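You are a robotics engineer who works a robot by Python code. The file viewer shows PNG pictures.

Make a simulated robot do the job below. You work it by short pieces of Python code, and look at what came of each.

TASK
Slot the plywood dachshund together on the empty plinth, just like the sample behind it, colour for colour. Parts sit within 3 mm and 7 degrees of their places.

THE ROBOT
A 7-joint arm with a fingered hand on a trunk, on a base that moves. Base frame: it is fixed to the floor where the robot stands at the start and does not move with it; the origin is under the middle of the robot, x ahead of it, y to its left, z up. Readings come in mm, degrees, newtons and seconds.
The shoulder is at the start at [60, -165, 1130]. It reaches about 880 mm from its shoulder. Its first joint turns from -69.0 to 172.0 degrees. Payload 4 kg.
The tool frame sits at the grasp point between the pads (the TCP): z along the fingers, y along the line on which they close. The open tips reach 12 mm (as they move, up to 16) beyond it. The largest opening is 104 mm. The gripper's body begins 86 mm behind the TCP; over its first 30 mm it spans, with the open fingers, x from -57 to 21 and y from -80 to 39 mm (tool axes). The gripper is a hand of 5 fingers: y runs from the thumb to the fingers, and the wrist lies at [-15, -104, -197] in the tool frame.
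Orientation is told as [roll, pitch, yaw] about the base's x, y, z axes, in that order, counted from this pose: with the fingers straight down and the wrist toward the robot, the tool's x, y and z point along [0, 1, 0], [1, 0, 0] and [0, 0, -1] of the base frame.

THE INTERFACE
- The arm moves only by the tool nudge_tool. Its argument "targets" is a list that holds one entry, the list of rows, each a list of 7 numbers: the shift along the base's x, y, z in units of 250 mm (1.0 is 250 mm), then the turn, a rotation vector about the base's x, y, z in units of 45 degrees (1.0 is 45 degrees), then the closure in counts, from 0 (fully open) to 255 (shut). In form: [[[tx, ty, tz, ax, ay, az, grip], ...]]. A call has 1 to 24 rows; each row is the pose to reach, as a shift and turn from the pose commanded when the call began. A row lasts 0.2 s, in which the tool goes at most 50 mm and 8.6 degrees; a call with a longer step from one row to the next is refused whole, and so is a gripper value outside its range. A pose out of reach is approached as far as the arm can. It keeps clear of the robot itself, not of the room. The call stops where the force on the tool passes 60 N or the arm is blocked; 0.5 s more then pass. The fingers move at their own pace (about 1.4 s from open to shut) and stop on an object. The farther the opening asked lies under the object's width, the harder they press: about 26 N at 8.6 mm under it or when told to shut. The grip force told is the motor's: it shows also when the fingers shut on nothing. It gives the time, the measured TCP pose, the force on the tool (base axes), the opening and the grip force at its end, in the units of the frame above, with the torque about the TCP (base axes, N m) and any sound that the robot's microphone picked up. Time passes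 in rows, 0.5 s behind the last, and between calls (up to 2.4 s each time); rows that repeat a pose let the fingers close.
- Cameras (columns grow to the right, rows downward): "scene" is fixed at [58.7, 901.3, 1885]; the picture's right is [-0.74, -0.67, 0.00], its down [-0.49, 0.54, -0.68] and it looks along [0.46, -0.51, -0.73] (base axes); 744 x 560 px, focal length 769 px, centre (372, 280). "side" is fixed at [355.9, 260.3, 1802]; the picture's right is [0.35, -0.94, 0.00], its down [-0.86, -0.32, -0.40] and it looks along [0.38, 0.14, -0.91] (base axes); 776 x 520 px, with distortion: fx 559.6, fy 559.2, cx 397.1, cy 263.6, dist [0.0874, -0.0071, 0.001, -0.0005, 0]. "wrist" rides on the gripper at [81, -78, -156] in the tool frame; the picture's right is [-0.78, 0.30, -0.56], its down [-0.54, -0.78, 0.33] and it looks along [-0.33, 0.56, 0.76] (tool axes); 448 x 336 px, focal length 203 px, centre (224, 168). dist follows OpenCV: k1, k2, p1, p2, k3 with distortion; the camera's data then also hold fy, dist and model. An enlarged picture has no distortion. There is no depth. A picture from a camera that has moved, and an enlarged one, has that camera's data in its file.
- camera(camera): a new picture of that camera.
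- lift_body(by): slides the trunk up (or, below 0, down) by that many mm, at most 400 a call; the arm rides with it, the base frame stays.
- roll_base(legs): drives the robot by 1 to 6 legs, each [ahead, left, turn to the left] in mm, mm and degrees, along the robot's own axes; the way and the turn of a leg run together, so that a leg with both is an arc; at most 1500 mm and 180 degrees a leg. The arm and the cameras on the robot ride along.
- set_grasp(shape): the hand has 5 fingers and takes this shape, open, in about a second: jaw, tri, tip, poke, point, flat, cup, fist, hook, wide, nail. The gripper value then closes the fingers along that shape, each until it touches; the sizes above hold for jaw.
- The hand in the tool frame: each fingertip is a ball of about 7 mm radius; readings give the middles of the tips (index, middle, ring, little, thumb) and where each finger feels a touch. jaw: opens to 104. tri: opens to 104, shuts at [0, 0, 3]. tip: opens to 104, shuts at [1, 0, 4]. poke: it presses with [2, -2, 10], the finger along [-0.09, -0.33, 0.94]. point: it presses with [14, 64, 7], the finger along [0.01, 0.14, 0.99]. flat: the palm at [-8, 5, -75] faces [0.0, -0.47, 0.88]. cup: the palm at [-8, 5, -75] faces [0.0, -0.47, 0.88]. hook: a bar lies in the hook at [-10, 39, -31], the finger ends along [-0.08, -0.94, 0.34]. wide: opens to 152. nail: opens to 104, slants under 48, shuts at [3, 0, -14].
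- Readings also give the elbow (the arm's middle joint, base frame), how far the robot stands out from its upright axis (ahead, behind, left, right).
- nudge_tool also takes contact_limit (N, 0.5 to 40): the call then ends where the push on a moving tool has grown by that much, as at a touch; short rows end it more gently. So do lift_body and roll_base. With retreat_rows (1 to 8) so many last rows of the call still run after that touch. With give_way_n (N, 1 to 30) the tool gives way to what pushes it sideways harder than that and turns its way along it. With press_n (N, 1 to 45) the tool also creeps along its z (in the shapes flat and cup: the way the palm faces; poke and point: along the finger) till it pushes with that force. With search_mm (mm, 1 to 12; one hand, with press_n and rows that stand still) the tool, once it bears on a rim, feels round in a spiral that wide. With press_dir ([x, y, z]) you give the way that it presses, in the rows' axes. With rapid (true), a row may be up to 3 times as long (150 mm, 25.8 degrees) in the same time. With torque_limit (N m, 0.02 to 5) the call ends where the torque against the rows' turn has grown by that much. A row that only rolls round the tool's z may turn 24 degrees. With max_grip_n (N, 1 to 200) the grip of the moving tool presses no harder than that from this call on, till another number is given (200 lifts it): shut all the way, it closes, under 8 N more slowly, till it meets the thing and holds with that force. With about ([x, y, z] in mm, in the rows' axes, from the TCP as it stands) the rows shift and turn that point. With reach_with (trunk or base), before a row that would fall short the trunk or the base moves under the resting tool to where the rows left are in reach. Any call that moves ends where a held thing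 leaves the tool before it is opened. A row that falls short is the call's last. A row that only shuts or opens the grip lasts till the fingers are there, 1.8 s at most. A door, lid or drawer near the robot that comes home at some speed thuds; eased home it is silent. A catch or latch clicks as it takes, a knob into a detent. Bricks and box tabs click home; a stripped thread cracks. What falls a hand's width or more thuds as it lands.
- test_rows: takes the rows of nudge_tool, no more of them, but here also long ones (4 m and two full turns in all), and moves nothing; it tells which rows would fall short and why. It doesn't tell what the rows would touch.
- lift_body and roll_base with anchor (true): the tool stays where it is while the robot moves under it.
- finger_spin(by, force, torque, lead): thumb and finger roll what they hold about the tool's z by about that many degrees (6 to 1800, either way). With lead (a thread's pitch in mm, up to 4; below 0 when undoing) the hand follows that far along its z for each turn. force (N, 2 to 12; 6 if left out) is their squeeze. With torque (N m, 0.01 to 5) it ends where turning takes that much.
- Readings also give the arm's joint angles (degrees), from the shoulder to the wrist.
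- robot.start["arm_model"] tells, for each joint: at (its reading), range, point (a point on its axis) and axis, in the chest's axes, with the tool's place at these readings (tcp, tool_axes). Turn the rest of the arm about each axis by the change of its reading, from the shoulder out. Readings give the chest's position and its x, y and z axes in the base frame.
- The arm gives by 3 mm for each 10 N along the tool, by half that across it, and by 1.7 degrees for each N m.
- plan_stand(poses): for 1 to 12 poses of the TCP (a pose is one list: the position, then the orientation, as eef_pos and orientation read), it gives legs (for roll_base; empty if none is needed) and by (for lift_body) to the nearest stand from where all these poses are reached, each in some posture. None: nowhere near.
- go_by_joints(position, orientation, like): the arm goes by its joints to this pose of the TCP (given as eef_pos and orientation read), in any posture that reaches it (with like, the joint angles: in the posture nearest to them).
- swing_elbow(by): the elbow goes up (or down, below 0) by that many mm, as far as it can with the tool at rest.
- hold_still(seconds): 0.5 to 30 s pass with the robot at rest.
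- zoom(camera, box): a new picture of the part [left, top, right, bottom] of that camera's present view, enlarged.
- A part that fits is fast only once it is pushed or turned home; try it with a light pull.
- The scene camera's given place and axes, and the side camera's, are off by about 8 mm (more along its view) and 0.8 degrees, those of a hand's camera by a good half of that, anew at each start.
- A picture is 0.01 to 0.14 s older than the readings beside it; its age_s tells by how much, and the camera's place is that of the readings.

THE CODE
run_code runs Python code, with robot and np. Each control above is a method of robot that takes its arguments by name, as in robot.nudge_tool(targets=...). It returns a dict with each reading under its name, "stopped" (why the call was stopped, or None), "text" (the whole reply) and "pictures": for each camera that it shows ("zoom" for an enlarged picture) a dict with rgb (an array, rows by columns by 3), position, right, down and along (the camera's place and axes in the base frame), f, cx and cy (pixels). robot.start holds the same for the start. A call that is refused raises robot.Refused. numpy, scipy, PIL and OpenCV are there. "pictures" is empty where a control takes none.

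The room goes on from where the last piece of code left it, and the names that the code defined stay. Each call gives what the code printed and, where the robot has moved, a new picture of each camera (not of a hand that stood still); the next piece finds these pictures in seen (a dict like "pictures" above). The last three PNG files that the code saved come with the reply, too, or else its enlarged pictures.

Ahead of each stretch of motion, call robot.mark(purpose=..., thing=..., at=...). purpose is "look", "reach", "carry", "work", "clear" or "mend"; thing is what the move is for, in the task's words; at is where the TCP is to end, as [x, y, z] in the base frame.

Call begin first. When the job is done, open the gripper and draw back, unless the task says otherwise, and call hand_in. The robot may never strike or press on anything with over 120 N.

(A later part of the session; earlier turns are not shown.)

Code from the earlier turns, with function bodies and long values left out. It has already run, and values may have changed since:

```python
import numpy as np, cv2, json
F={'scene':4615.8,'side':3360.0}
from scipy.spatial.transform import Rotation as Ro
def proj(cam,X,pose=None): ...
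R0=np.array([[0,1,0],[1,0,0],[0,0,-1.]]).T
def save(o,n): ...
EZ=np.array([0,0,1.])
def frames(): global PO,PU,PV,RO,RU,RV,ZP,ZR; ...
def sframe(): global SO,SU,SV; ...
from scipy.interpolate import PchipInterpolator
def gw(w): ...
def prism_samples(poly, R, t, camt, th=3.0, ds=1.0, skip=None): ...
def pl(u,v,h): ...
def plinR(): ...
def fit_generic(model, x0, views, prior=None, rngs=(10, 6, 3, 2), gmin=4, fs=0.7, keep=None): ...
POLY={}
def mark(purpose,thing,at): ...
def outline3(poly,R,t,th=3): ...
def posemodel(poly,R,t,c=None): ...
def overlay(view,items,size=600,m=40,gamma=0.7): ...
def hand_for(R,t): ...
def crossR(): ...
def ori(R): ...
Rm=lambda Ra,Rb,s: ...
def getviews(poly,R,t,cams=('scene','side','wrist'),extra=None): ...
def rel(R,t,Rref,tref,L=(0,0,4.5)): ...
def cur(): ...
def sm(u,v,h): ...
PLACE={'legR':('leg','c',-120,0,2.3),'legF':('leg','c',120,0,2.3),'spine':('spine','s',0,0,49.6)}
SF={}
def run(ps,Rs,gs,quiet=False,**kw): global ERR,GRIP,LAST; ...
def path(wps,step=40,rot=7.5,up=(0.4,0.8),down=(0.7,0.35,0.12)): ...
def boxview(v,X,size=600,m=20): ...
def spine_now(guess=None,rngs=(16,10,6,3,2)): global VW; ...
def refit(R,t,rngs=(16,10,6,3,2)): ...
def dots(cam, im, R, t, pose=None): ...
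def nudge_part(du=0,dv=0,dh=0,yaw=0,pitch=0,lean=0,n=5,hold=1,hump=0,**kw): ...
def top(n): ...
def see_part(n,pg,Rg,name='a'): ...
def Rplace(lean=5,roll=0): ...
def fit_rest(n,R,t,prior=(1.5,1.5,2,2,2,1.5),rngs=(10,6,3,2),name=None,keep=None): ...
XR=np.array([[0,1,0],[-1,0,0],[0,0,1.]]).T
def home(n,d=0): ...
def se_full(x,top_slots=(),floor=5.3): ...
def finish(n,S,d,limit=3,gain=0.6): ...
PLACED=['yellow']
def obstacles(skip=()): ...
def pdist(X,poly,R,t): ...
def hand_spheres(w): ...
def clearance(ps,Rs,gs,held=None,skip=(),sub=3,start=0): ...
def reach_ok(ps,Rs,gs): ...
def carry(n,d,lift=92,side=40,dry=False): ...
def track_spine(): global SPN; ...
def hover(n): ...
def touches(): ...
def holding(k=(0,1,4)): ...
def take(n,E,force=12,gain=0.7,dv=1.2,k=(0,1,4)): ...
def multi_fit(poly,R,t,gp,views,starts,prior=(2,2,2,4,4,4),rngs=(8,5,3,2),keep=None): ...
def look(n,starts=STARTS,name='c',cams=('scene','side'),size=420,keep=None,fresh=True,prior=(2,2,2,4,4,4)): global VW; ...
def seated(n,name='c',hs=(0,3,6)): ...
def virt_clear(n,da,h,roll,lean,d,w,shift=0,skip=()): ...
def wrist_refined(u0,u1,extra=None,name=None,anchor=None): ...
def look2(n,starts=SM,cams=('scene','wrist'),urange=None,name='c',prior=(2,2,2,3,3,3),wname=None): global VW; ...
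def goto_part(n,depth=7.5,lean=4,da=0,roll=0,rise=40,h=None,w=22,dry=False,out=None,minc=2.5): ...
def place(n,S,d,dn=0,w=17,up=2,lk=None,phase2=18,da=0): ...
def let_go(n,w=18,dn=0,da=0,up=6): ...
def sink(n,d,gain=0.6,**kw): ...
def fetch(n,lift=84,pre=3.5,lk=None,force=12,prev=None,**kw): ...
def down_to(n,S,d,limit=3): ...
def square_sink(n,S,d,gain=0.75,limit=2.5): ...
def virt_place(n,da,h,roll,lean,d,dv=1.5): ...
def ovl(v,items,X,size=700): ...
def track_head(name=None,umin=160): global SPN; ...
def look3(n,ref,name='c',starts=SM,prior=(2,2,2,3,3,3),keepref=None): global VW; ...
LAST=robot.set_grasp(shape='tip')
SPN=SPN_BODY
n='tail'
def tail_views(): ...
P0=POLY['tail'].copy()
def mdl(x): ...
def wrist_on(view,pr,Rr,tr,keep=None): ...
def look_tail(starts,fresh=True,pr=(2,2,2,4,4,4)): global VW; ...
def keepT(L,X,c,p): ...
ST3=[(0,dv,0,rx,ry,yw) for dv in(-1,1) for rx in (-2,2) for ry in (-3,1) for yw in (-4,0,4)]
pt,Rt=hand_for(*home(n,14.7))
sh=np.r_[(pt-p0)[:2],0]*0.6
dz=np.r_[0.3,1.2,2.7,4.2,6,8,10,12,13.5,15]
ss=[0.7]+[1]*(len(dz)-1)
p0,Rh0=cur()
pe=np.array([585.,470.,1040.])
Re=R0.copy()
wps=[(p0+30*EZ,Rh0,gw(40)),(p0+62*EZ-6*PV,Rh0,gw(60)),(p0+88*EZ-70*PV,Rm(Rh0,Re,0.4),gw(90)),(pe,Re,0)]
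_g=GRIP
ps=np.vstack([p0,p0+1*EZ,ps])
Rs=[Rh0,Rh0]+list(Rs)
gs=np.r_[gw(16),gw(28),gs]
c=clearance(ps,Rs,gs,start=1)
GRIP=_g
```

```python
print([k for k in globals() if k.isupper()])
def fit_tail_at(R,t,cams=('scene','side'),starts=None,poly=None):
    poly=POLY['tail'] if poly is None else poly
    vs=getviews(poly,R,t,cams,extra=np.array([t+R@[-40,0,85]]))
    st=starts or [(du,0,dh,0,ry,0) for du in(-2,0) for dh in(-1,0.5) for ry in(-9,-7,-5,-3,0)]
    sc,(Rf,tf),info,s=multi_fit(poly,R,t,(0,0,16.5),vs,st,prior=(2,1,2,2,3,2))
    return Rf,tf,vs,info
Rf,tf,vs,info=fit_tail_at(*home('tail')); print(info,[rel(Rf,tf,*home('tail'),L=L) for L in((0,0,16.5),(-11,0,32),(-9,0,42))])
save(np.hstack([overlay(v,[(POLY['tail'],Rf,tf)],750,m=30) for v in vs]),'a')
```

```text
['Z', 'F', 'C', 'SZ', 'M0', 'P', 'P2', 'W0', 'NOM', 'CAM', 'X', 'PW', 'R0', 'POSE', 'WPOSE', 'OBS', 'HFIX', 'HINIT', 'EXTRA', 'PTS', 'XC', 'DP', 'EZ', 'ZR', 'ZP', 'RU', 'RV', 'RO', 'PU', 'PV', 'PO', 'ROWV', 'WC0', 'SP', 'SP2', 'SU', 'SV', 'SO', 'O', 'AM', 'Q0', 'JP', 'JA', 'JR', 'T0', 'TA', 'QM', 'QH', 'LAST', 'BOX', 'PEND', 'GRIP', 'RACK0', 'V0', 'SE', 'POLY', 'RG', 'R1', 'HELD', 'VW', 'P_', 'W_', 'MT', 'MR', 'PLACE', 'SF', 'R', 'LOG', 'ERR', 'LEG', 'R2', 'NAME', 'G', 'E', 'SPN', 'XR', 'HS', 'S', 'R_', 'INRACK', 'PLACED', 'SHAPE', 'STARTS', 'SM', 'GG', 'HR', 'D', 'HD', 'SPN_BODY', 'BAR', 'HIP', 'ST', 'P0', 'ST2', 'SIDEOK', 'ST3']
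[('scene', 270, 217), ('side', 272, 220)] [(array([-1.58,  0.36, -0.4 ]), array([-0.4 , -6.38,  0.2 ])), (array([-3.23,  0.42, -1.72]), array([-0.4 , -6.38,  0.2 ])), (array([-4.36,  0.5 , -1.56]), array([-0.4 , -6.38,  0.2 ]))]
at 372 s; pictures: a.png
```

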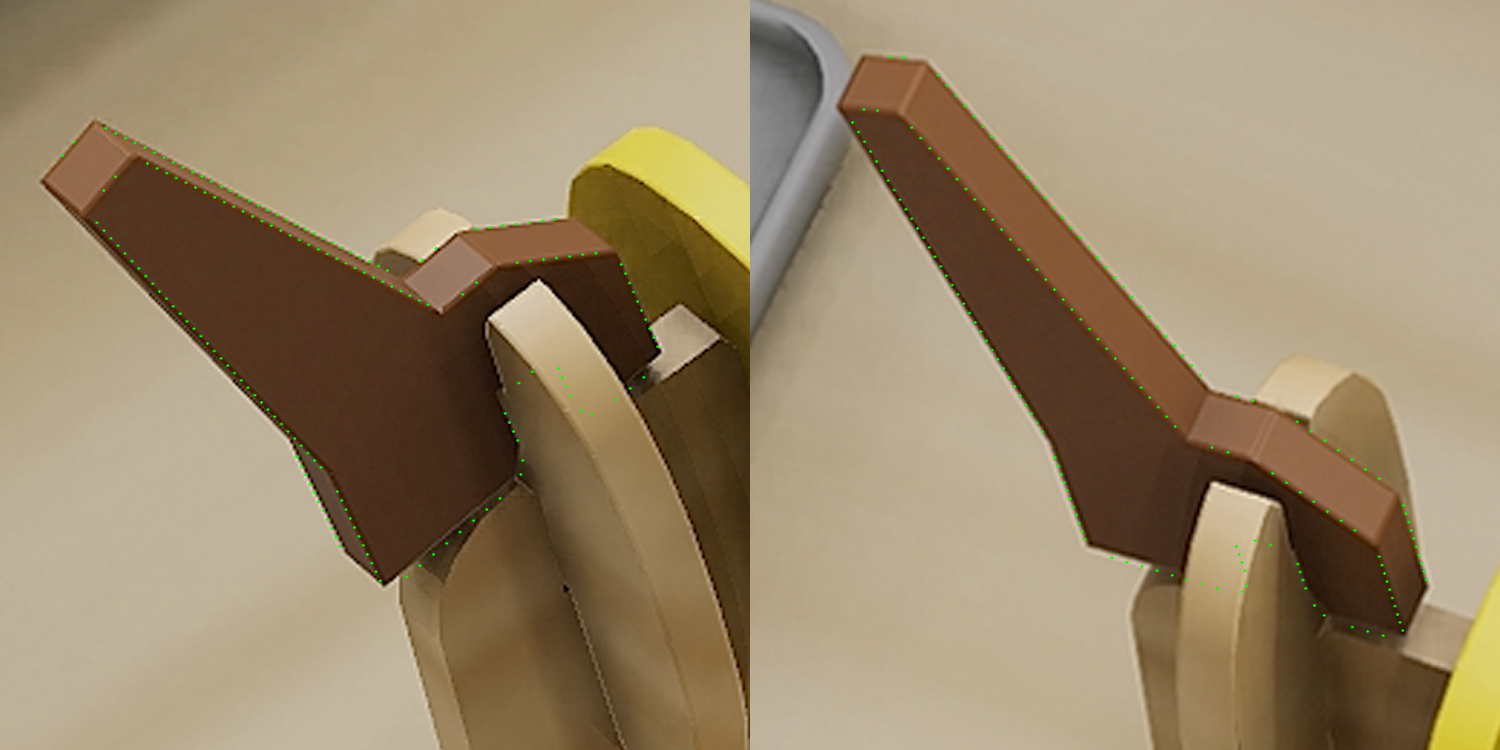

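```python
RS=np.c_[SU,SV,EZ]; ts_=sm(-168,0,106.7); print(ts_,SF['tail'][2], SF['hip'][2] if 'hip' in SF else None, sm(-168,0,58.7))
Rs_,tsf,vs2,info=fit_tail_at(RS,ts_); print(info,[rel(Rs_,tsf,RS,ts_,L=L) for L in((0,0,16.5),(-11,0,32))])
save(np.hstack([overlay(v,[(POLY['tail'],Rs_,tsf)],750,m=30) for v in vs2]),'b')
# refine the tail's outline from sample + own tail together
def tailpoly(y):
    P=P0.copy(); P[[0,1,6,7],1]+=y[0]; P[[2,5],1]+=y[0]; P[7:9,0]+=y[1]; P[[0,13],0]+=y[2]; P[9:11,1]+=y[3]; P[11,:]+=y[4:6]; P[12,:]+=y[6:8]; P[10,0]+=y[8]; P[13,1]+=y[9]; P[8,1]+=y[10]; return P
ms=lambda x: posemodel(tailpoly(x[3:]),RS,ts_)(np.r_[x[:3],0,0,0])
x,info,sd=fit_generic(ms,np.r_[rel(Rs_,tsf,RS,ts_,L=(-11,0,32))[0],np.zeros(11)],vs2,prior=np.r_[1,1,1,.7,.5,.5,.5,1,1,1,1,1,1,1],rngs=(6,4,3,2),gmin=3); print(x,info)
PT=tailpoly(x[3:]); print(PT.round(1).tolist())
Rf,tf,vs,info=fit_tail_at(*home('tail'),poly=PT); print(info,[rel(Rf,tf,*home('tail'),L=L) for L in((0,0,16.5),(-11,0,32))], rel(Rf,tf,plinR(),pl(-168,0,106.7),L=(0,0,16.5)))
```

```text
[1030.98  525.83 1036.67] [1032.13  525.98 1034.7 ] [1030.87  526.23  988.8 ] [1030.98  525.83  988.67]
[('scene', 264, 226), ('side', 221, 171)] [(array([ 0.16,  0.12, -0.85]), array([ 0.28, -0.37, -0.83])), (array([ 0.06,  0.21, -0.92]), array([ 0.28, -0.37, -0.83]))]
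[ 0.07  0.19 -1.   -0.04  0.12  0.04 -0.08  0.59  0.02 -0.46 -0.08 -0.07  0.4  -0.01] [('scene', 276, 256), ('side', 255, 202)]
[[-21.0, 4.5], [-4.8, 4.5], [-3.2, 7.5], [-3.2, 16.5], [3.2, 16.5], [3.2, 7.5], [4.8, 4.5], [13.1, 4.5], [13.1, 22.7], [2.0, 32.6], [-4.8, 32.6], [-23.9, 79.6], [-31.0, 77.6], [-21.0, 24.4]]
[('scene', 271, 240), ('side', 274, 245)] [(array([-1.62,  0.39, -0.3 ]), array([-0.29, -6.71, -0.01])), (array([-3.36,  0.47, -1.69]), array([-0.29, -6.71, -0.01]))] (array([-1.86,  1.08, -0.91]), array([ 0.13, -6.9 , -0.13]))
at 372 s; pictures: b.png
```

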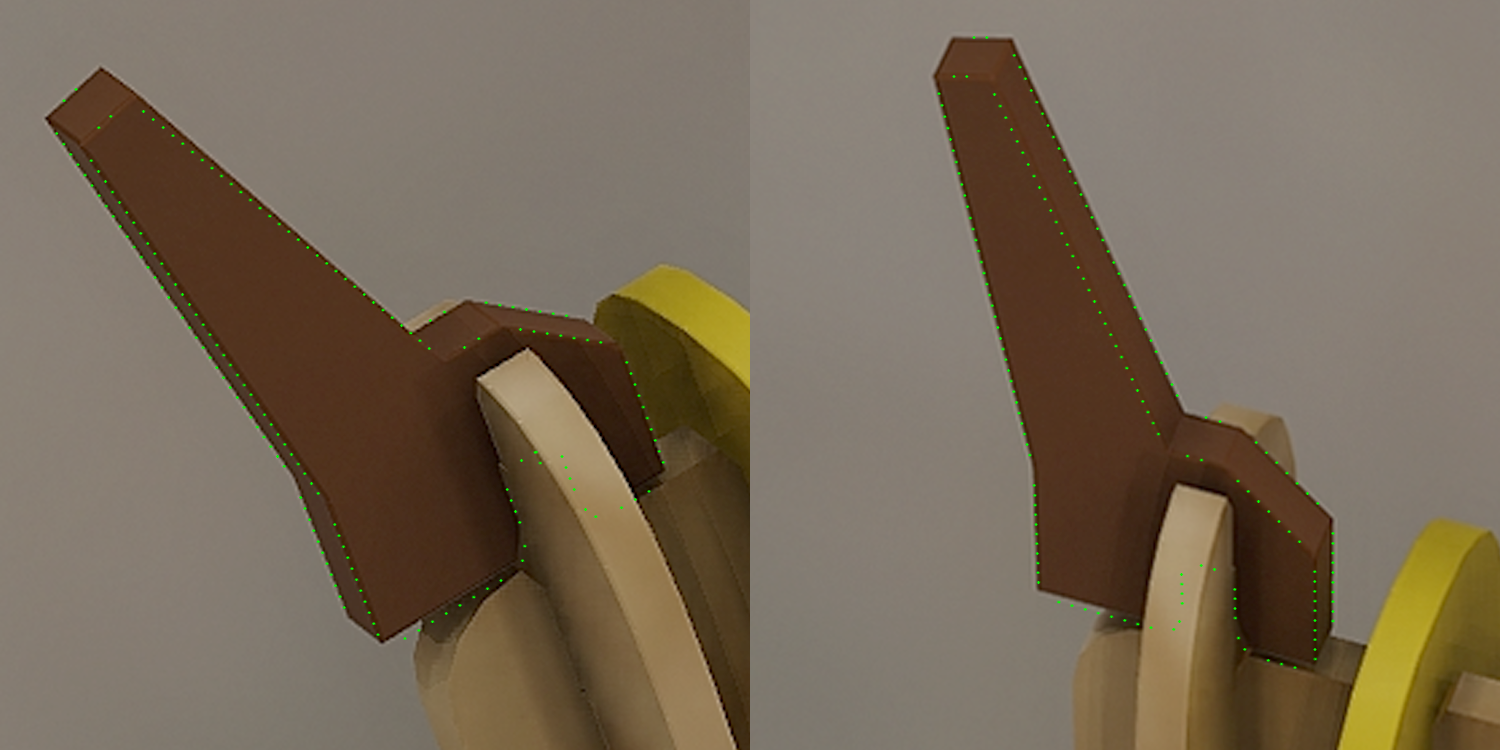

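```python
print(np.round(POLY['spine'][POLY['spine'][:,0]<-160],1).tolist())
def sil_keep(poly,R,t):
    def keep(L,X,cam,pose):
        A,B=outline3(poly,R,t); ua,ub=proj(cam,A,pose),proj(cam,B,pose); lo=np.minimum(ua.min(0),ub.min(0))-10; s=4
        hi=np.maximum(ua.max(0),ub.max(0))+10; m=np.zeros((int((hi-lo)[1]*s),int((hi-lo)[0]*s)),np.uint8); f=lambda u:np.round((u-lo)*s).astype(np.int32)
        cv2.fillPoly(m,[f(ua)],1); cv2.fillPoly(m,[f(ub)],1)
        for i in range(len(ua)): j=(i+1)%len(ua); cv2.fillPoly(m,[f(np.array([ua[i],ua[j],ub[j],ub[i]]))],1)
        dist=cv2.distanceTransform(m,cv2.DIST_L2,3); k=f(proj(cam,t+((X-t)@R)*0@R.T+L@R.T,pose)); k=np.clip(k,0,np.array(m.shape[::-1])-1)
        a,h=L[:,0],L[:,2]
        return (dist[k[:,1],k[:,0]]<3)&((h>38)|(a<-15)|((a>3)&(h>8)&(cam=='side'))|((a>3)&(h>22)))
    return keep
def sil_fit(poly,R,t,vs):
    for it in range(2):
        md=posemodel(poly,R,t,c=(-11,0,32)); x,info,sd=fit_generic(md,np.zeros(6),vs,prior=np.array([2,2,2,3,3,3]),rngs=(4,3,2),gmin=5,keep=sil_keep(poly,R,t)); _,R,t=md(x)
    return R,t,info,sd
for nm,P in (('old',P0),('ref',PT)):
    R1,t1,i1,sd=sil_fit(P,Rs_,tsf,vs2); R2,t2,i2,sd=sil_fit(P,Rf,tf,vs)
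    print(nm,'sample',rel(R1,t1,RS,ts_,L=(0,0,16.5)),i1); print(nm,'mine',rel(R2,t2,plinR(),pl(-168,0,106.7),L=(0,0,16.5)),i2,sd)
save(np.hstack([overlay(v,[(PT,R2,t2)],750,m=20) for v in vs]),'a')
```

```text
[[-184.9, 16.0], [-181.9, 9.5], [-176.9, 6.0], [-170.9, 4.7], [-163.2, 60.7], [-164.8, 57.7], [-164.8, 42.7], [-171.2, 42.7], [-171.2, 57.7], [-172.8, 60.7], [-177.9, 59.2], [-182.4, 55.5], [-184.9, 50.0]]
old sample (array([ 0.13, -0.03, -0.47]), array([ 0.19, -0.31, -0.79])) [('scene', 132, 93), ('side', 154, 136)]
old mine (array([-1.86,  1.03, -0.61]), array([ 0.41, -6.62,  0.03])) [('scene', 81, 76), ('side', 154, 146)] [0.09 0.1  0.27 0.26 0.21 0.46]
ref sample (array([ 0.09,  0.  , -0.77]), array([ 0.36, -0.06, -0.88])) [('scene', 133, 130), ('side', 155, 150)]
ref mine (array([-1.83,  1.01, -0.88]), array([ 0.21, -6.88, -0.19])) [('scene', 82, 78), ('side', 155, 145)] [0.08 0.1  0.22 0.24 0.17 0.47]
at 372 s; pictures: a.png
```

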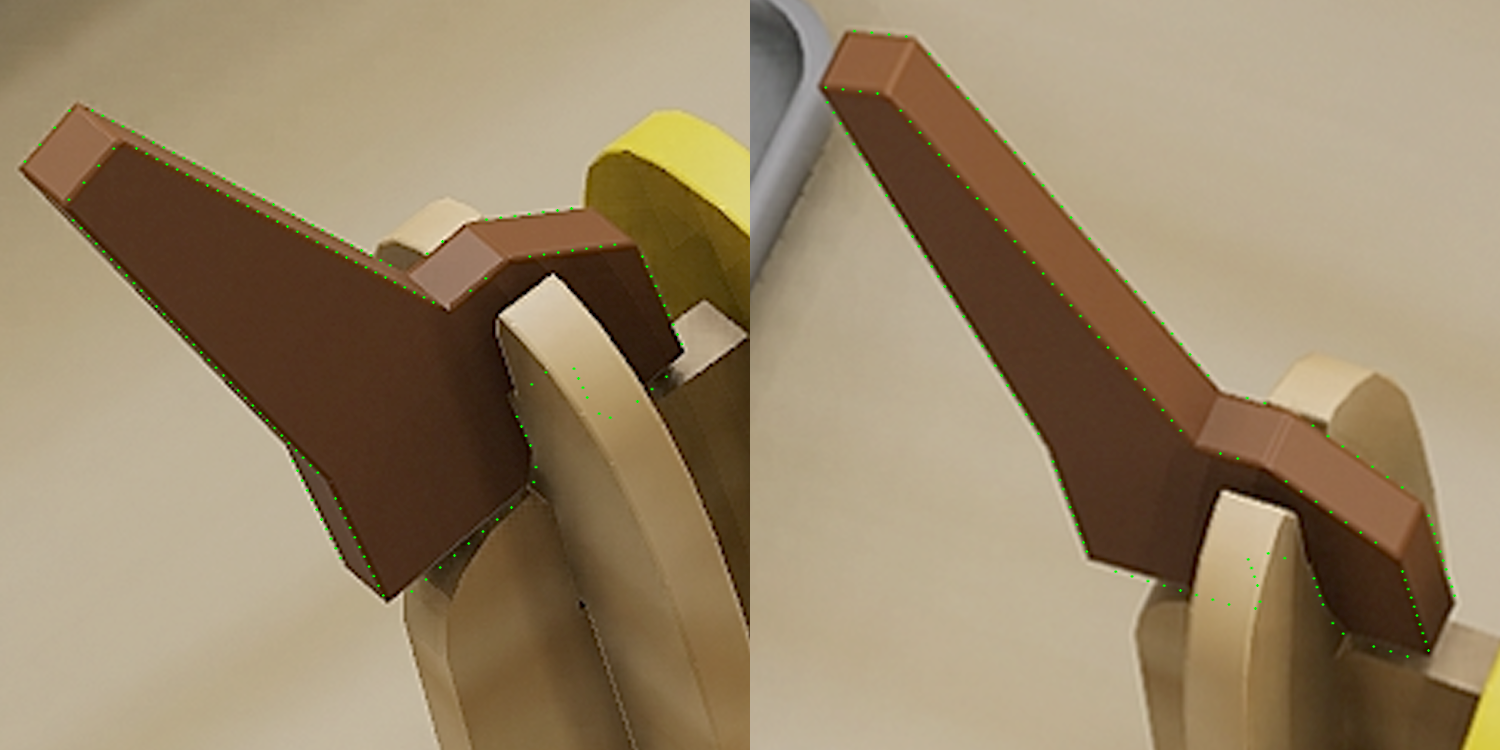

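```python
LAST=robot.hold_still(seconds=3)
vs=getviews(PT,R2,t2,('scene','side'),extra=np.array([t2+R2@[-36,0,85]]))
R3,t3,i3,sd=sil_fit(PT,R2,t2,vs); print('tail now',rel(R3,t3,plinR(),pl(-168,0,106.7),L=(0,0,16.5)),i3)
# sample spine with the same outline
Rq,tq=fit_rest('spine',RS,sm(0,0,49.6),prior=(1.5,.5,.5,.5,.2,.2),rngs=(8,5,3,2)); print('sample spine',[rel(Rq,tq,RS,sm(0,0,49.6),L=(u,0,60)) for u in(-120,120)])
print('my spine',[rel(*SPN,plinR(),pl(0,0,49.6),L=(u,0,60)) for u in(-120,120)])
for nm,(R,t) in (('sample',(RS@XR,sm(-168,0,58.7))),('mine',(plinR()@XR,pl(-168,0,58.7)))):
    v_=getviews(POLY['hip'],R,t,('scene','side'))
    sc,(Ra,ta),info,s=multi_fit(POLY['hip'],R,t,(0,0,33.6),v_,[(0,0,0,rx,0,0) for rx in(-3,-2,-1,0)],prior=(1,1,2,3,2,3))
    print(nm,'hip',rel(Ra,ta,R,t,L=(0,0,33.6)),info)
```

```text
tail now (array([-1.83,  1.  , -0.89]), array([ 0.2 , -6.89, -0.22])) [('scene', 81, 77), ('side', 155, 144)]
spine rest [ 0.55 -0.09 -0.04  0.69 -0.16 -0.21] [('scene', 1147, 797), ('side', 1428, 943)]
sample spine [(array([ 0.56,  0.38, -0.36]), array([ 0.69, -0.16, -0.21])), (array([ 0.56, -0.51,  0.29]), array([ 0.69, -0.16, -0.21]))]
my spine [(array([-0.2 ,  0.71, -0.45]), array([ 0.43, -0.19, -0.1 ])), (array([-0.2 ,  0.29,  0.34]), array([ 0.43, -0.19, -0.1 ]))]
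sample hip (array([-0.15, -0.27,  0.13]), array([-0.12,  0.36, -0.25])) [('scene', 219, 141), ('side', 230, 188)]
mine hip (array([ 0.69,  0.31, -0.21]), array([-2.17,  0.12,  0.13])) [('scene', 199, 170), ('side', 249, 184)]
at 375 s; pictures: scene, wrist, side, 1197_zoom.png, 1198_zoom.png, 1199_zoom.png
```

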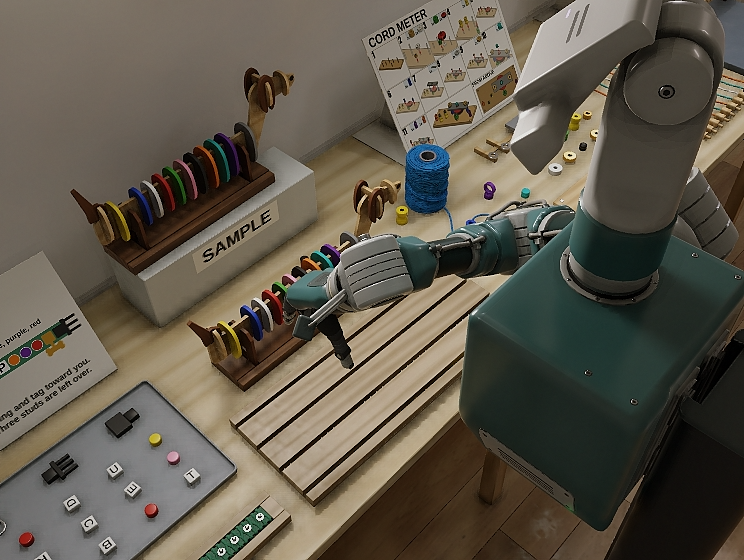

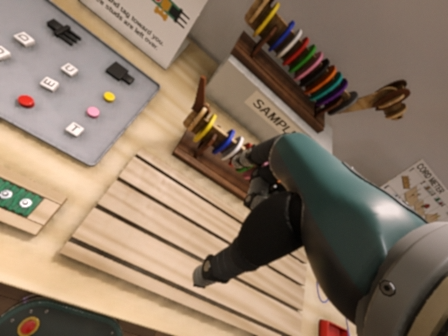

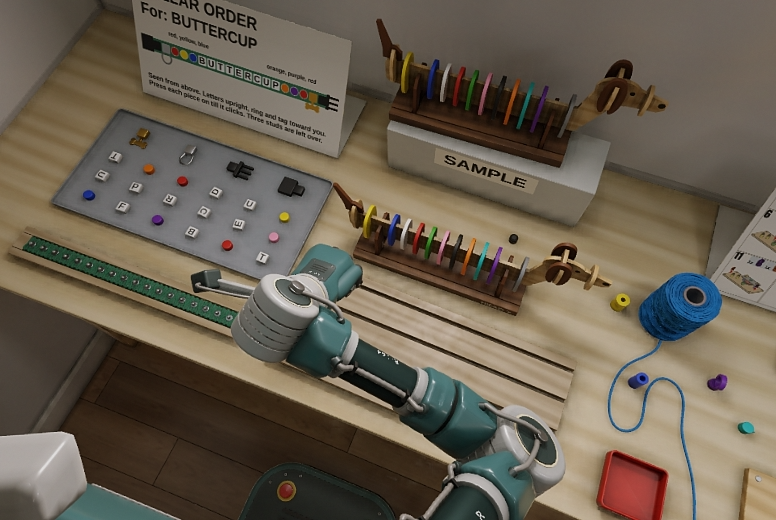

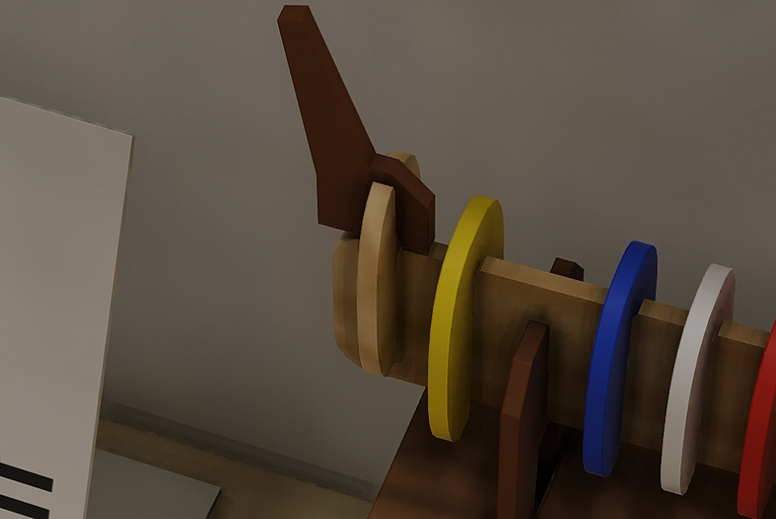

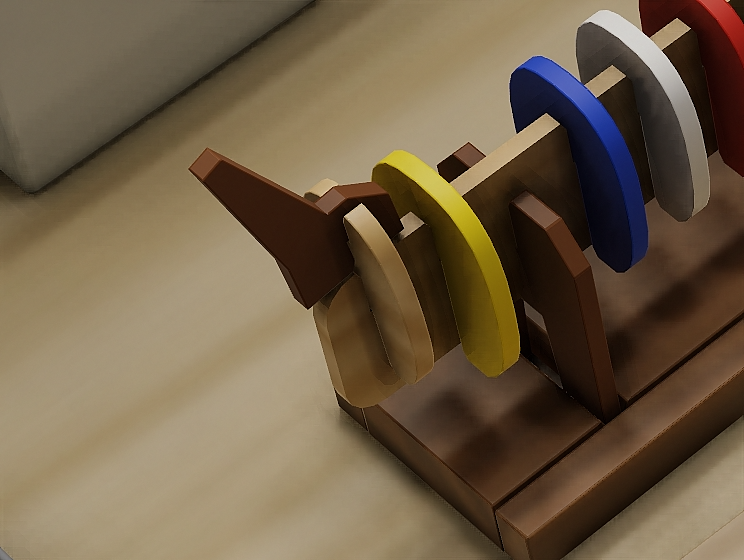

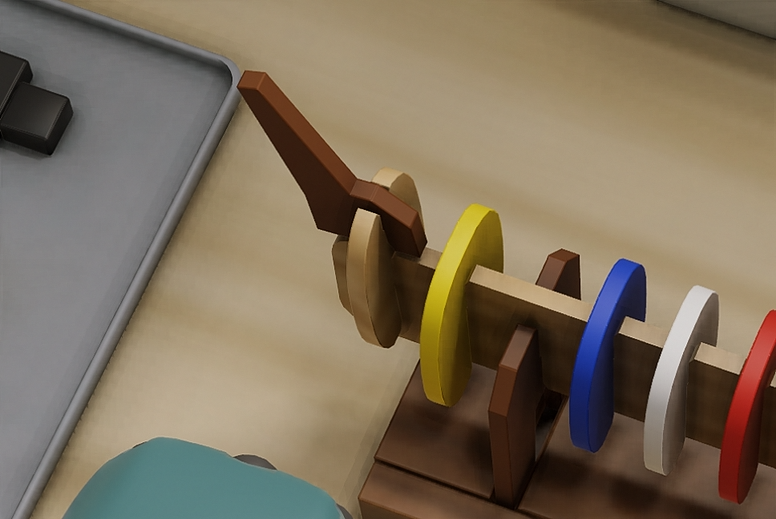

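```python
TAILP=(R3,t3)
_ob=obstacles
def obstacles(skip=()): return [(n,PT,*TAILP) if n=='tail' else (n,p,R,t) for n,p,R,t in _ob(skip)]
Rw=Ro.from_euler('xyz',[0,-4,-6],degrees=True).as_matrix()@R0
def tcp_for(u,v,h,R=Rw): return pl(u,v,h)-R@np.array([1.0,-0.8,3.6])   # middle of the two shut tips
p0,Rh0=cur(); pa=tcp_for(-220,1,171.5); print(pa,ori(Rw))
wps=[(tcp_for(-215,-90,215),Rm(Rh0,Rw,0.6),gw(30)),(tcp_for(-232,-22,180),Rw,gw(3)),(tcp_for(-227,-1,172),Rw,gw(2)),(pa,Rw,gw(2))]
ps,Rs,gs=path(wps,step=30,up=(0.3,0.7),down=(0.7,0.45,0.25,0.12)); reach_ok(ps,Rs,gs); c=clearance(ps,Rs,gs); print(len(ps),gs); assert c>2.5
mark('mend','tail',tcp_for(-195,1,175)); run(ps,Rs,gs); print(LAST['fingertips'])
p0,Rh0=cur(); T=np.array(LAST['fingertips'])[[0,4]]; W=p0+T@Rh0.T; print('tips (u,v,h)',(W-pl(0,0,0))@plinR())
VW=getviews(PT,*TAILP,extra=W+[[0,15,0],[0,15,0]])
out=[]
for v in VW:
    X=np.vstack([outline3(PT,*TAILP)[0],W]); o,mp=boxview(v,X,560,m=50)
    for u in (proj(v[1],np.vstack([W,TAILP[1]+prism_samples(PT,*TAILP,v[2][0],ds=1.5)[0]@TAILP[0].T]),v[2])-mp[0])*mp[1]: cv2.circle(o,(int(u[0]),int(u[1])),1,(0,255,0),-1)
    for u,w_ in zip((proj(v[1],W,v[2])-mp[0])*mp[1],W): cv2.circle(o,(int(u[0]),int(u[1])),int(7*F[v[1]]/((w_-v[2][0])@v[2][1][:,2])*mp[1]),(255,0,255),1)
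    out.append(o)
save(np.hstack(out),'c')
```

```text
[792.82 561.14 974.56] [ 0. -4. -6.]
clearance [(('hand', 'tail'), (6.0, 12)), (('hand', 'hip'), (52.2, 12)), (('hand', 'spine'), (67.2, 12)), (('hand', 'yellow'), (78.9, 12))]
13 [ 11.  35.  69. 103. 135. 166. 196. 225. 245. 249. 250. 250. 250.]
pos [789.9, 562.6, 974.8] ori [0.2, -3.9, -5.9] F [0.0, -0.4, 0.0] T [0.0, -0.01, 0.03] w 0.9 gf 0.0 stop 
  off aim [-0.92  0.   -0.46] off command [ 0.17 -1.46 -0.94]
[[0.6, 7.9, 4.5], [-9.3, -3.8, -46.7], [-24.7, -7.5, -56.3], [-37.0, -7.8, -62.3], [0.1, -9.0, 2.9]]
tips (u,v,h) [[-218.86    8.76  170.76]
 [-219.79   -8.19  171.17]]
at 378 s; pictures: scene, wrist, side, c.png
```

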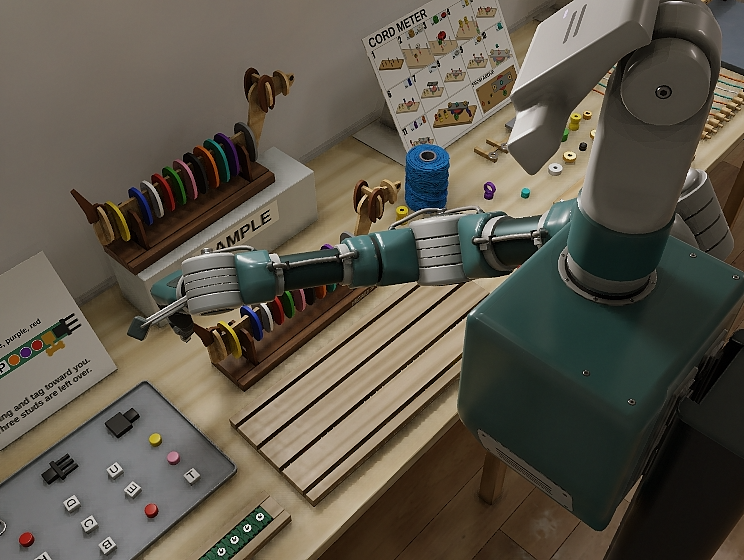

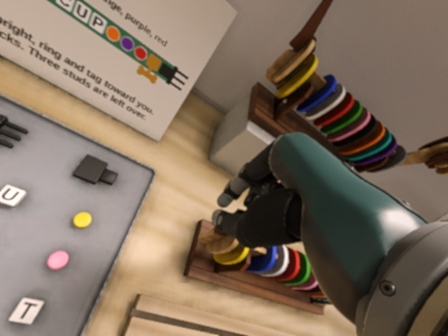

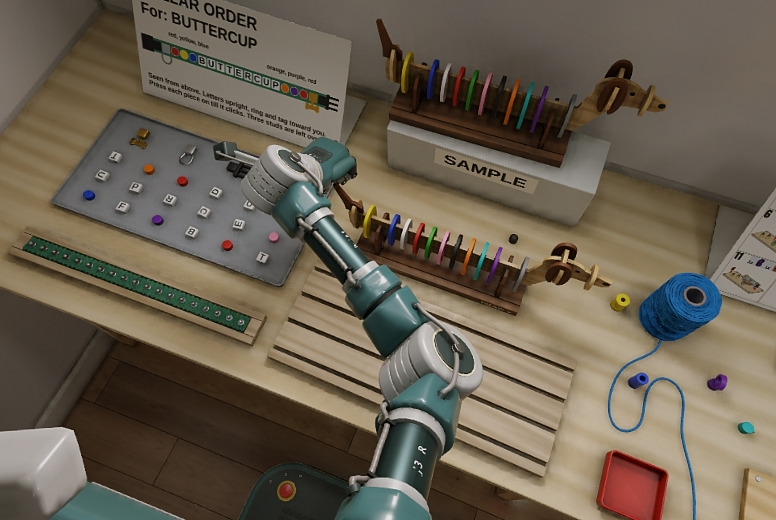

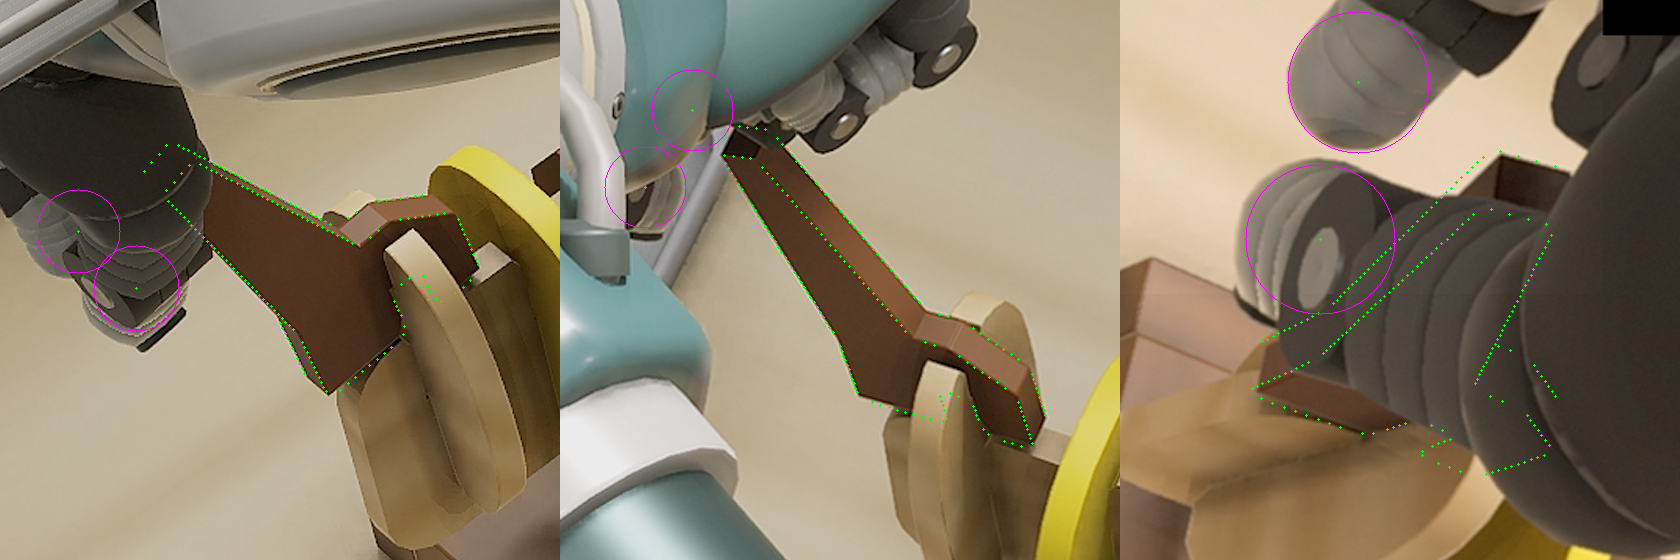

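```python
p0,Rh0=cur(); PUSH0=p0.copy()
du=np.r_[4,8,11,14,17,19.5,21.5,23,24.2]; dz=np.clip((du-8.5)/15.7,0,1)*3.5
run([p0+PU*a+EZ*b+0.5*PV*min(1,a/8) for a,b in zip(du,dz)],[Rh0]*len(du),[GRIP]*len(du),contact_limit=1.8); print(LAST['fingertips'])
def tail_hip(name='c',tilts=(-7,-4,-1,2,5,8),hmax=100):
    Rn,tn=plinR(),pl(-168,0,105.9); v_=getviews(PT,Rn,tn,('scene','side'),extra=np.array([pl(-208,0,185),pl(-168,0,62)]))
    sc,(Ra,ta),info,s=multi_fit(PT,Rn,tn,(0,0,16.5),v_,[(-0.7+0.16*r+d,0.8,0,0,r,0) for r in tilts for d in(-.5,.5)],prior=(1.5,1,1,2,3,2),keep=lambda L,X,c,p:(L[:,2]<hmax)&((L[:,2]>18)|(np.abs(L[:,0])>7)))
    Ra,ta,info,sd=sil_fit(PT,Ra,ta,v_) if hmax>90 else (Ra,ta,info,0)
    print('tail joint/centroid',rel(Ra,ta,Rn,tn,L=(0,0,16.5)),rel(Ra,ta,Rn,tn,L=(-11,0,32))[0],info)
    R,t=plinR()@XR,pl(-168,0,58.7)
    sc,(Rb_,tb_),info,s=multi_fit(POLY['hip'],R,t,(0,0,33.6),v_,[(0.6,dn,0,rx,0,0) for rx in(-2,0,2,3.5) for dn in(-.5,.7)],prior=(1,1,2,3,2,3))
    print('hip',rel(Rb_,tb_,R,t,L=(0,0,33.6)),info)
    save(np.hstack([overlay(v,[(PT,Ra,ta),(POLY['hip'],Rb_,tb_)],700,m=70) for v in v_]),name); return Ra,ta
TAILP=tail_hip(hmax=60)
```

```text
pos [791.7, 536.9, 979.2] ori [0.2, -3.9, -5.9] F [0.1, -0.4, -0.3] T [-0.01, -0.01, 0.03] w 0.9 gf 0.1 stop 
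  off aim [ 0.26 -1.1   1.08] off command [ 0.43 -2.56  0.14]
[[0.6, 7.9, 4.5], [-9.3, -3.8, -46.7], [-24.7, -7.5, -56.3], [-37.0, -7.8, -62.3], [0.1, -9.0, 2.9]]
tail joint/centroid (array([ 0.58,  1.23, -0.06]), array([ 0.21,  5.74, -1.62])) [2.18 1.46 0.96] [('scene', 178, 153), ('side', 182, 157)]
hip (array([ 0.52,  0.83, -0.01]), array([ 2.39,  0.45, -0.29])) [('scene', 197, 147), ('side', 250, 201)]
at 381 s; pictures: scene, wrist, side, c.png
```

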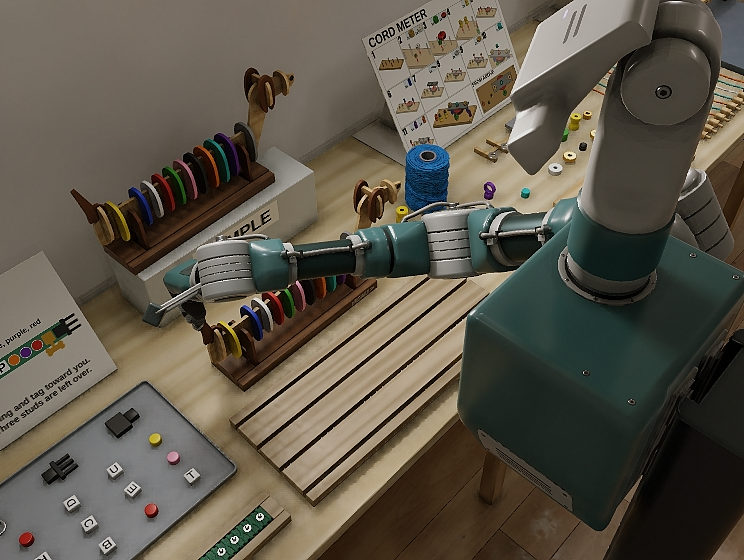

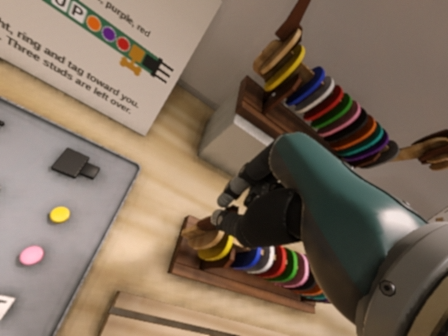

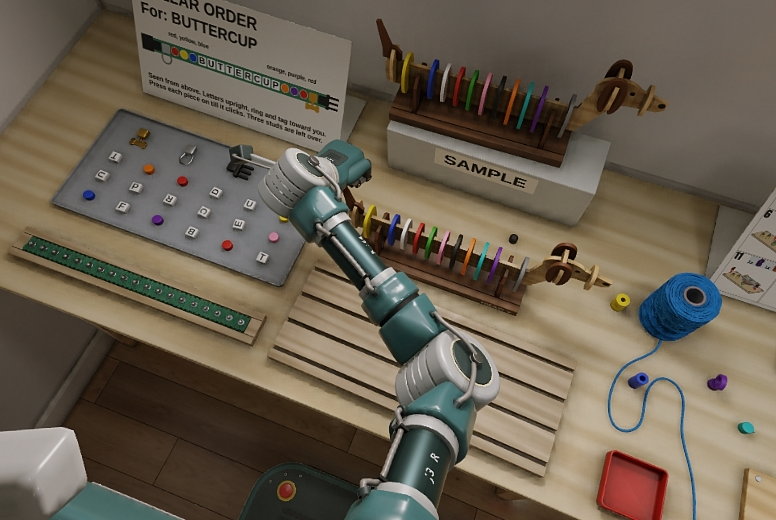

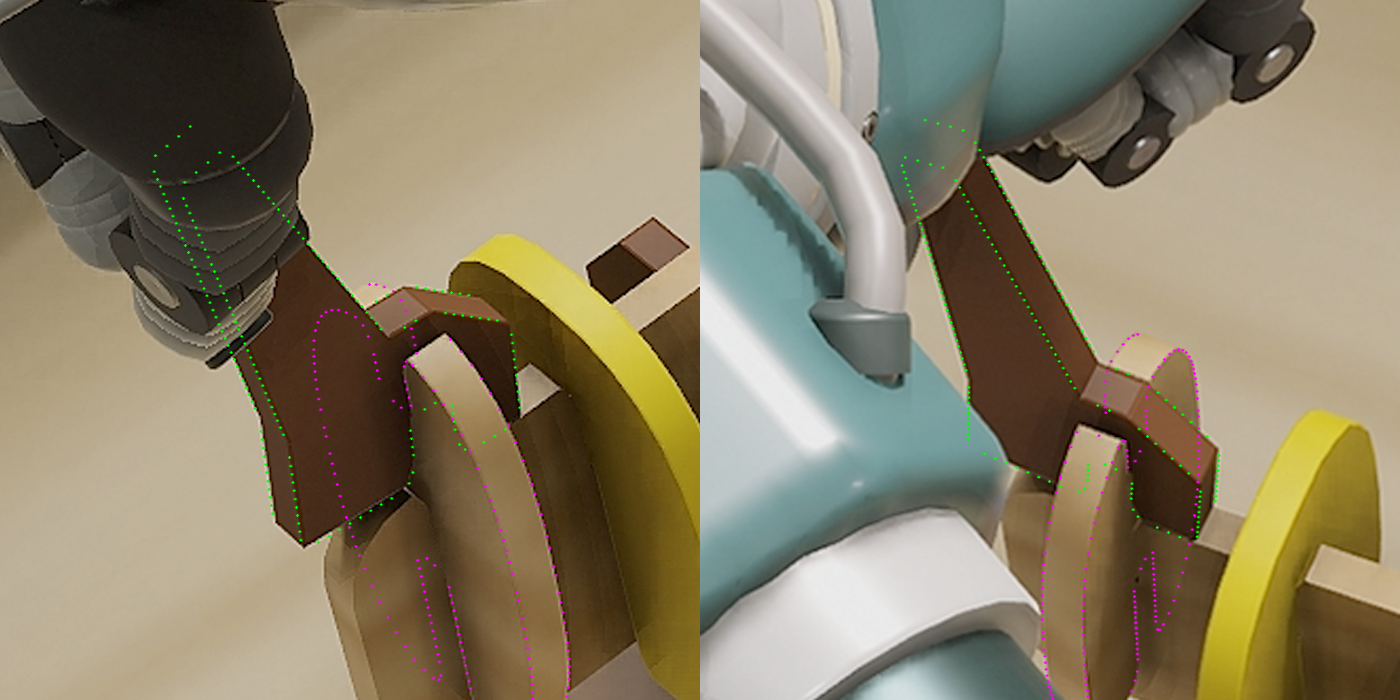

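```python
p0,Rh0=cur(); du=np.r_[1.5,3.5,6,9,12,15,18,22]; dz=np.clip(du/15.7,0,1)*4
ps=[p0-PU*a-EZ*b for a,b in zip(du,dz)]; Rs=[Rh0]*len(du); gs=[GRIP]*len(du)
pe=np.array([545.,300.,990.]); Re=Ro.from_euler('xyz',[0,-4,-3],degrees=True).as_matrix()@R0
K=np.array([ps[-1],ps[-1]-8*PU-6*PV+2*EZ,ps[-1]-10*PU-40*PV+16*EZ,ps[-1]+30*PU-130*PV+40*EZ,0.3*ps[-1]+0.7*pe+[-25,0,22],pe])
s=np.r_[0,np.cumsum(np.linalg.norm(np.diff(K,axis=0),axis=1))]; f=PchipInterpolator(s,K)
inc=np.r_[6,11,19,30,np.full(8,40),30,18,8]; tt=np.cumsum(inc)/inc.sum()*s[-1]
for x_ in tt: ps.append(f(x_)); Rs.append(Rm(Rh0,Re,x_/s[-1])); gs.append(float(round(GRIP*(1-np.clip((x_-75)/260,0,1)))))
ps=np.array(ps); gs=np.array(gs); reach_ok(ps,Rs,gs); TAILP=(R3,t3); c=clearance(ps,Rs,gs,start=8); print(len(ps),gs); assert c>2
mark('clear','tail',pe); run(ps,Rs,gs)
TAILP=tail_hip()
```

```text
clearance [(('hand', 'tail'), (4.1, 8)), (('hand', 'hip'), (51.4, 8)), (('hand', 'spine'), (66.8, 8)), (('hand', 'yellow'), (78.0, 8))]
23 [250. 250. 250. 250. 250. 250. 250. 250. 250. 250. 250. 250. 228. 192. 157. 121.  85.  50.  14.   0.   0.   0.   0.]
pos [545.4, 299.0, 990.6] ori [0.2, -4.0, -2.8] F [1.3, 0.1, 0.7] T [0.02, -0.03, 0.01] w 97.8 gf 0.1 stop 
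  off aim [ 0.19  0.22 -0.36] off command [ 0.62 -2.34 -0.22]
tail joint/centroid (array([-1.17,  0.97, -0.16]), array([ 0.23, -4.5 , -0.78])) [-2.35  1.07 -1.07] [('scene', 81, 77), ('side', 155, 148)]
hip (array([ 0.65,  0.78, -0.18]), array([-0.03,  0.1 , -0.38])) [('scene', 207, 167), ('side', 251, 207)]
at 387 s; pictures: scene, wrist, side, c.png
```

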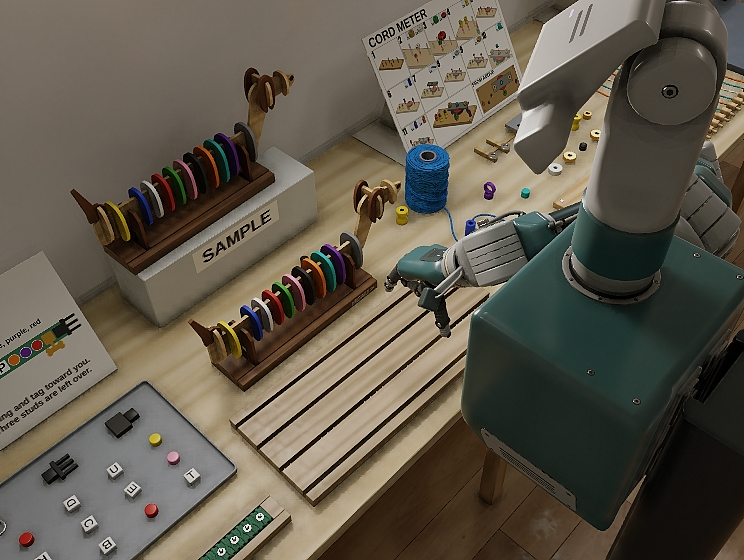

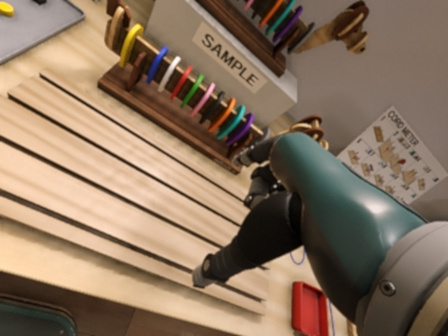

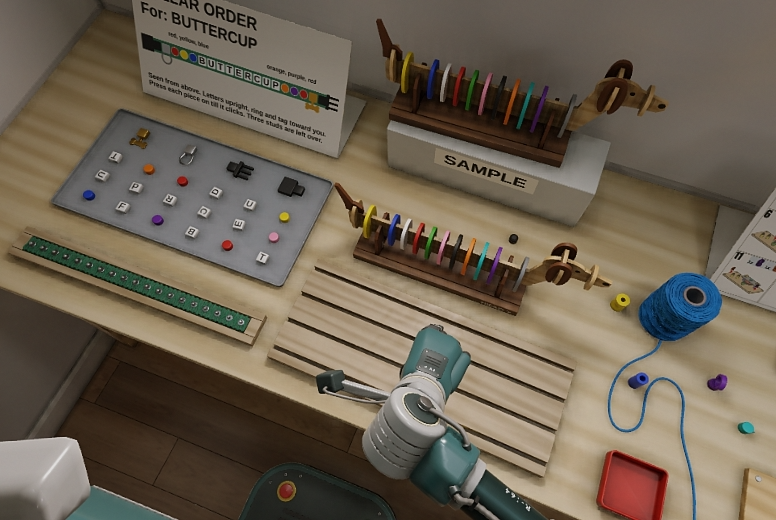

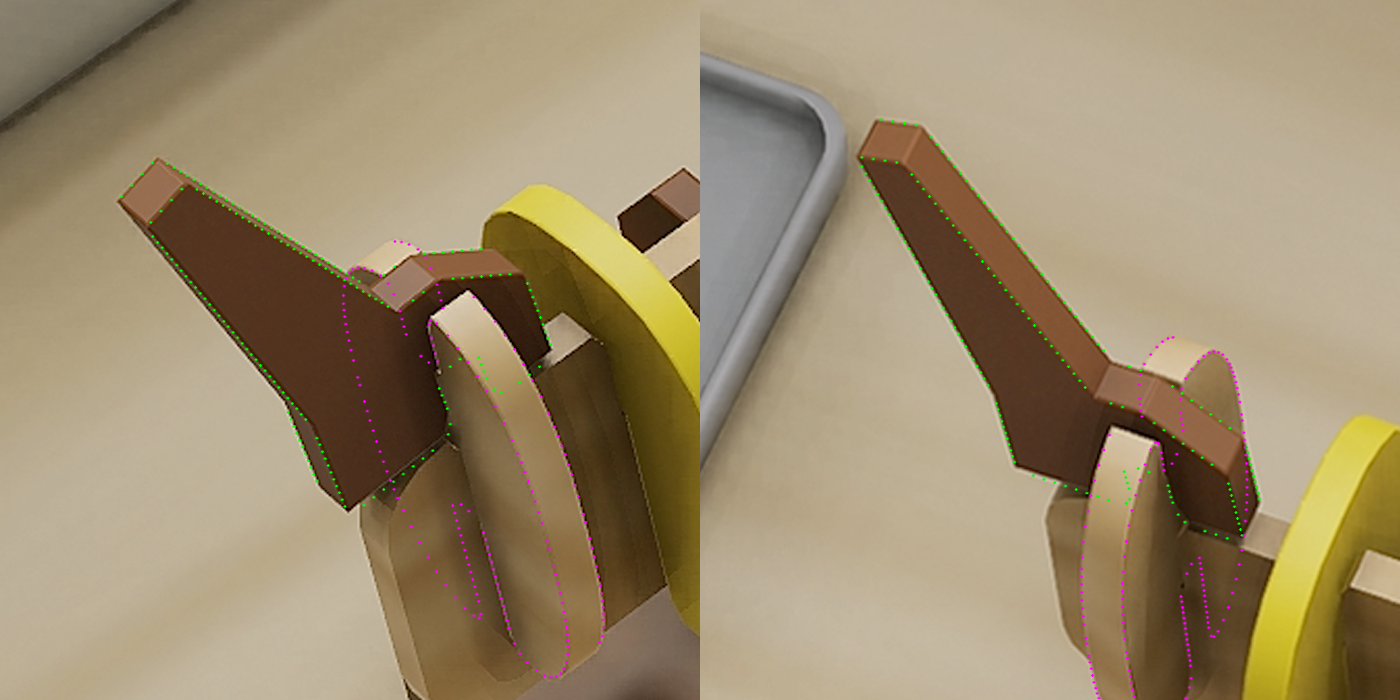

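```python
LAST=robot.hold_still(seconds=3)
TAILP=tail_hip(name='a')
p_=list(PLACE['earB']); p_[2]=192.95; PLACE['earB']=tuple(p_)
track_spine(); SPN_BODY=SPN
SPN=(plinR(),pl(0,0,49.6))     # nominal places on the plinth
for nn in ['yellow','blue','white','red','green','pink','black','orange','teal','purple','grey','bar','muzzle','earA','earB']:
    seated(nn,name=None,hs=(-1,1,3))
for u in (-120,120):
    R,t=crossR(),pl(u,0,2.3); v_=getviews(POLY['leg'],R,t,('scene','side'))
    sc,(Ra,ta),info,s=multi_fit(POLY['leg'],R,t,(0,0,50),v_,[(0,0,0,0,0,0),(0,1,0,0,0,0),(0,-1,0,0,0,0)],prior=(1,1,1,1,1,2),keep=lambda L,X,c,p:L[:,2]>20); print('leg',u,rel(Ra,ta,R,t,L=(0,0,50)),info)
SPN=SPN_BODY
a=robot.zoom(camera='side',box=[320,0,690,320])['pictures']['zoom']['rgb']; save((255*(a/255.)**0.75).astype(np.uint8),'b')
a=robot.zoom(camera='scene',box=[50,50,430,400])['pictures']['zoom']['rgb']; save((255*(a/255.)**0.75).astype(np.uint8),'c')
```

```text
tail joint/centroid (array([-1.17,  0.96, -0.16]), array([ 0.23, -4.5 , -0.83])) [-2.35  1.07 -1.07] [('scene', 81, 77), ('side', 155, 146)]
hip (array([ 0.62,  0.8 , -0.17]), array([-0.02,  0.15, -0.36])) [('scene', 206, 166), ('side', 249, 201)]
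spine rest [-0.01 -0.   -0.   -0.    0.    0.  ] [('scene', 1190, 868), ('side', 1371, 861)]
spine now [array([-0.21,  0.7 , -0.45]), array([-0.21,  0.29,  0.33])]
yellow seated off [ 0.74  0.34 -0.24] [ 0.01 -0.1   0.33] [('scene', 234, 210), ('side', 273, 256)]
blue seated off [ 0.54  0.11 -0.17] [-0.01 -0.04  0.12] [('scene', 242, 221), ('side', 265, 221)]
white seated off [ 0.74  0.22 -0.53] [ 0.01 -0.41 -0.03] [('scene', 262, 232), ('side', 266, 220)]
red seated off [ 0.63  0.01 -0.62] [ 0.09 -0.44  0.5 ] [('scene', 274, 232), ('side', 201, 196)]
green seated off [ 0.66  0.34 -0.39] [-0.01  0.18  0.21] [('scene', 261, 213), ('side', 157, 149)]
pink seated off [ 0.54 -0.08 -1.01] [ 0.04 -0.15 -0.05] [('scene', 264, 236), ('side', 151, 143)]
black seated off [0.21 0.43 0.03] [-0.    0.02  0.44] [('scene', 290, 209), ('side', 195, 124)]
orange seated off [0.73 0.24 0.01] [0.11 0.49 0.21] [('scene', 271, 235), ('side', 199, 158)]
teal seated off [ 0.57  0.12 -0.38] [0.11 0.03 0.25] [('scene', 265, 212), ('side', 215, 206)]
purple seated off [ 0.38 -0.45 -0.41] [-0.48 -0.53 -0.09] [('scene', 262, 190), ('side', 202, 169)]
grey seated off [ 0.68 -0.58 -0.55] [-0.27 -0.15 -1.51] [('scene', 280, 237), ('side', 198, 164)]
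bar seated off [ 0.54 -0.52 -0.89] [0.14 0.51 2.5 ] [('scene', 216, 138), ('side', 210, 161)]
muzzle seated off [ 0.27 -0.78 -0.85] [-0.07  0.87 -0.33] [('scene', 178, 125), ('side', 172, 163)]
earA seated off [-0.01  0.66 -1.28] [-0.33  0.66  1.75] [('scene', 254, 191), ('side', 243, 175)]
earB seated off [ 1.48  0.82 -1.55] [ 0.04  0.18 -0.6 ] [('scene', 319, 263), ('side', 236, 231)]
leg -120 (array([ 0.34,  0.35, -0.5 ]), array([ 0.  , -0.15, -0.09])) [('scene', 332, 273), ('side', 375, 290)]
leg 120 (array([ 0.2 , -0.22, -0.48]), array([-0.1 , -0.17, -0.28])) [('scene', 321, 201), ('side', 275, 190)]
at 443 s; pictures: scene, wrist, side, a.png, b.png, c.png
```

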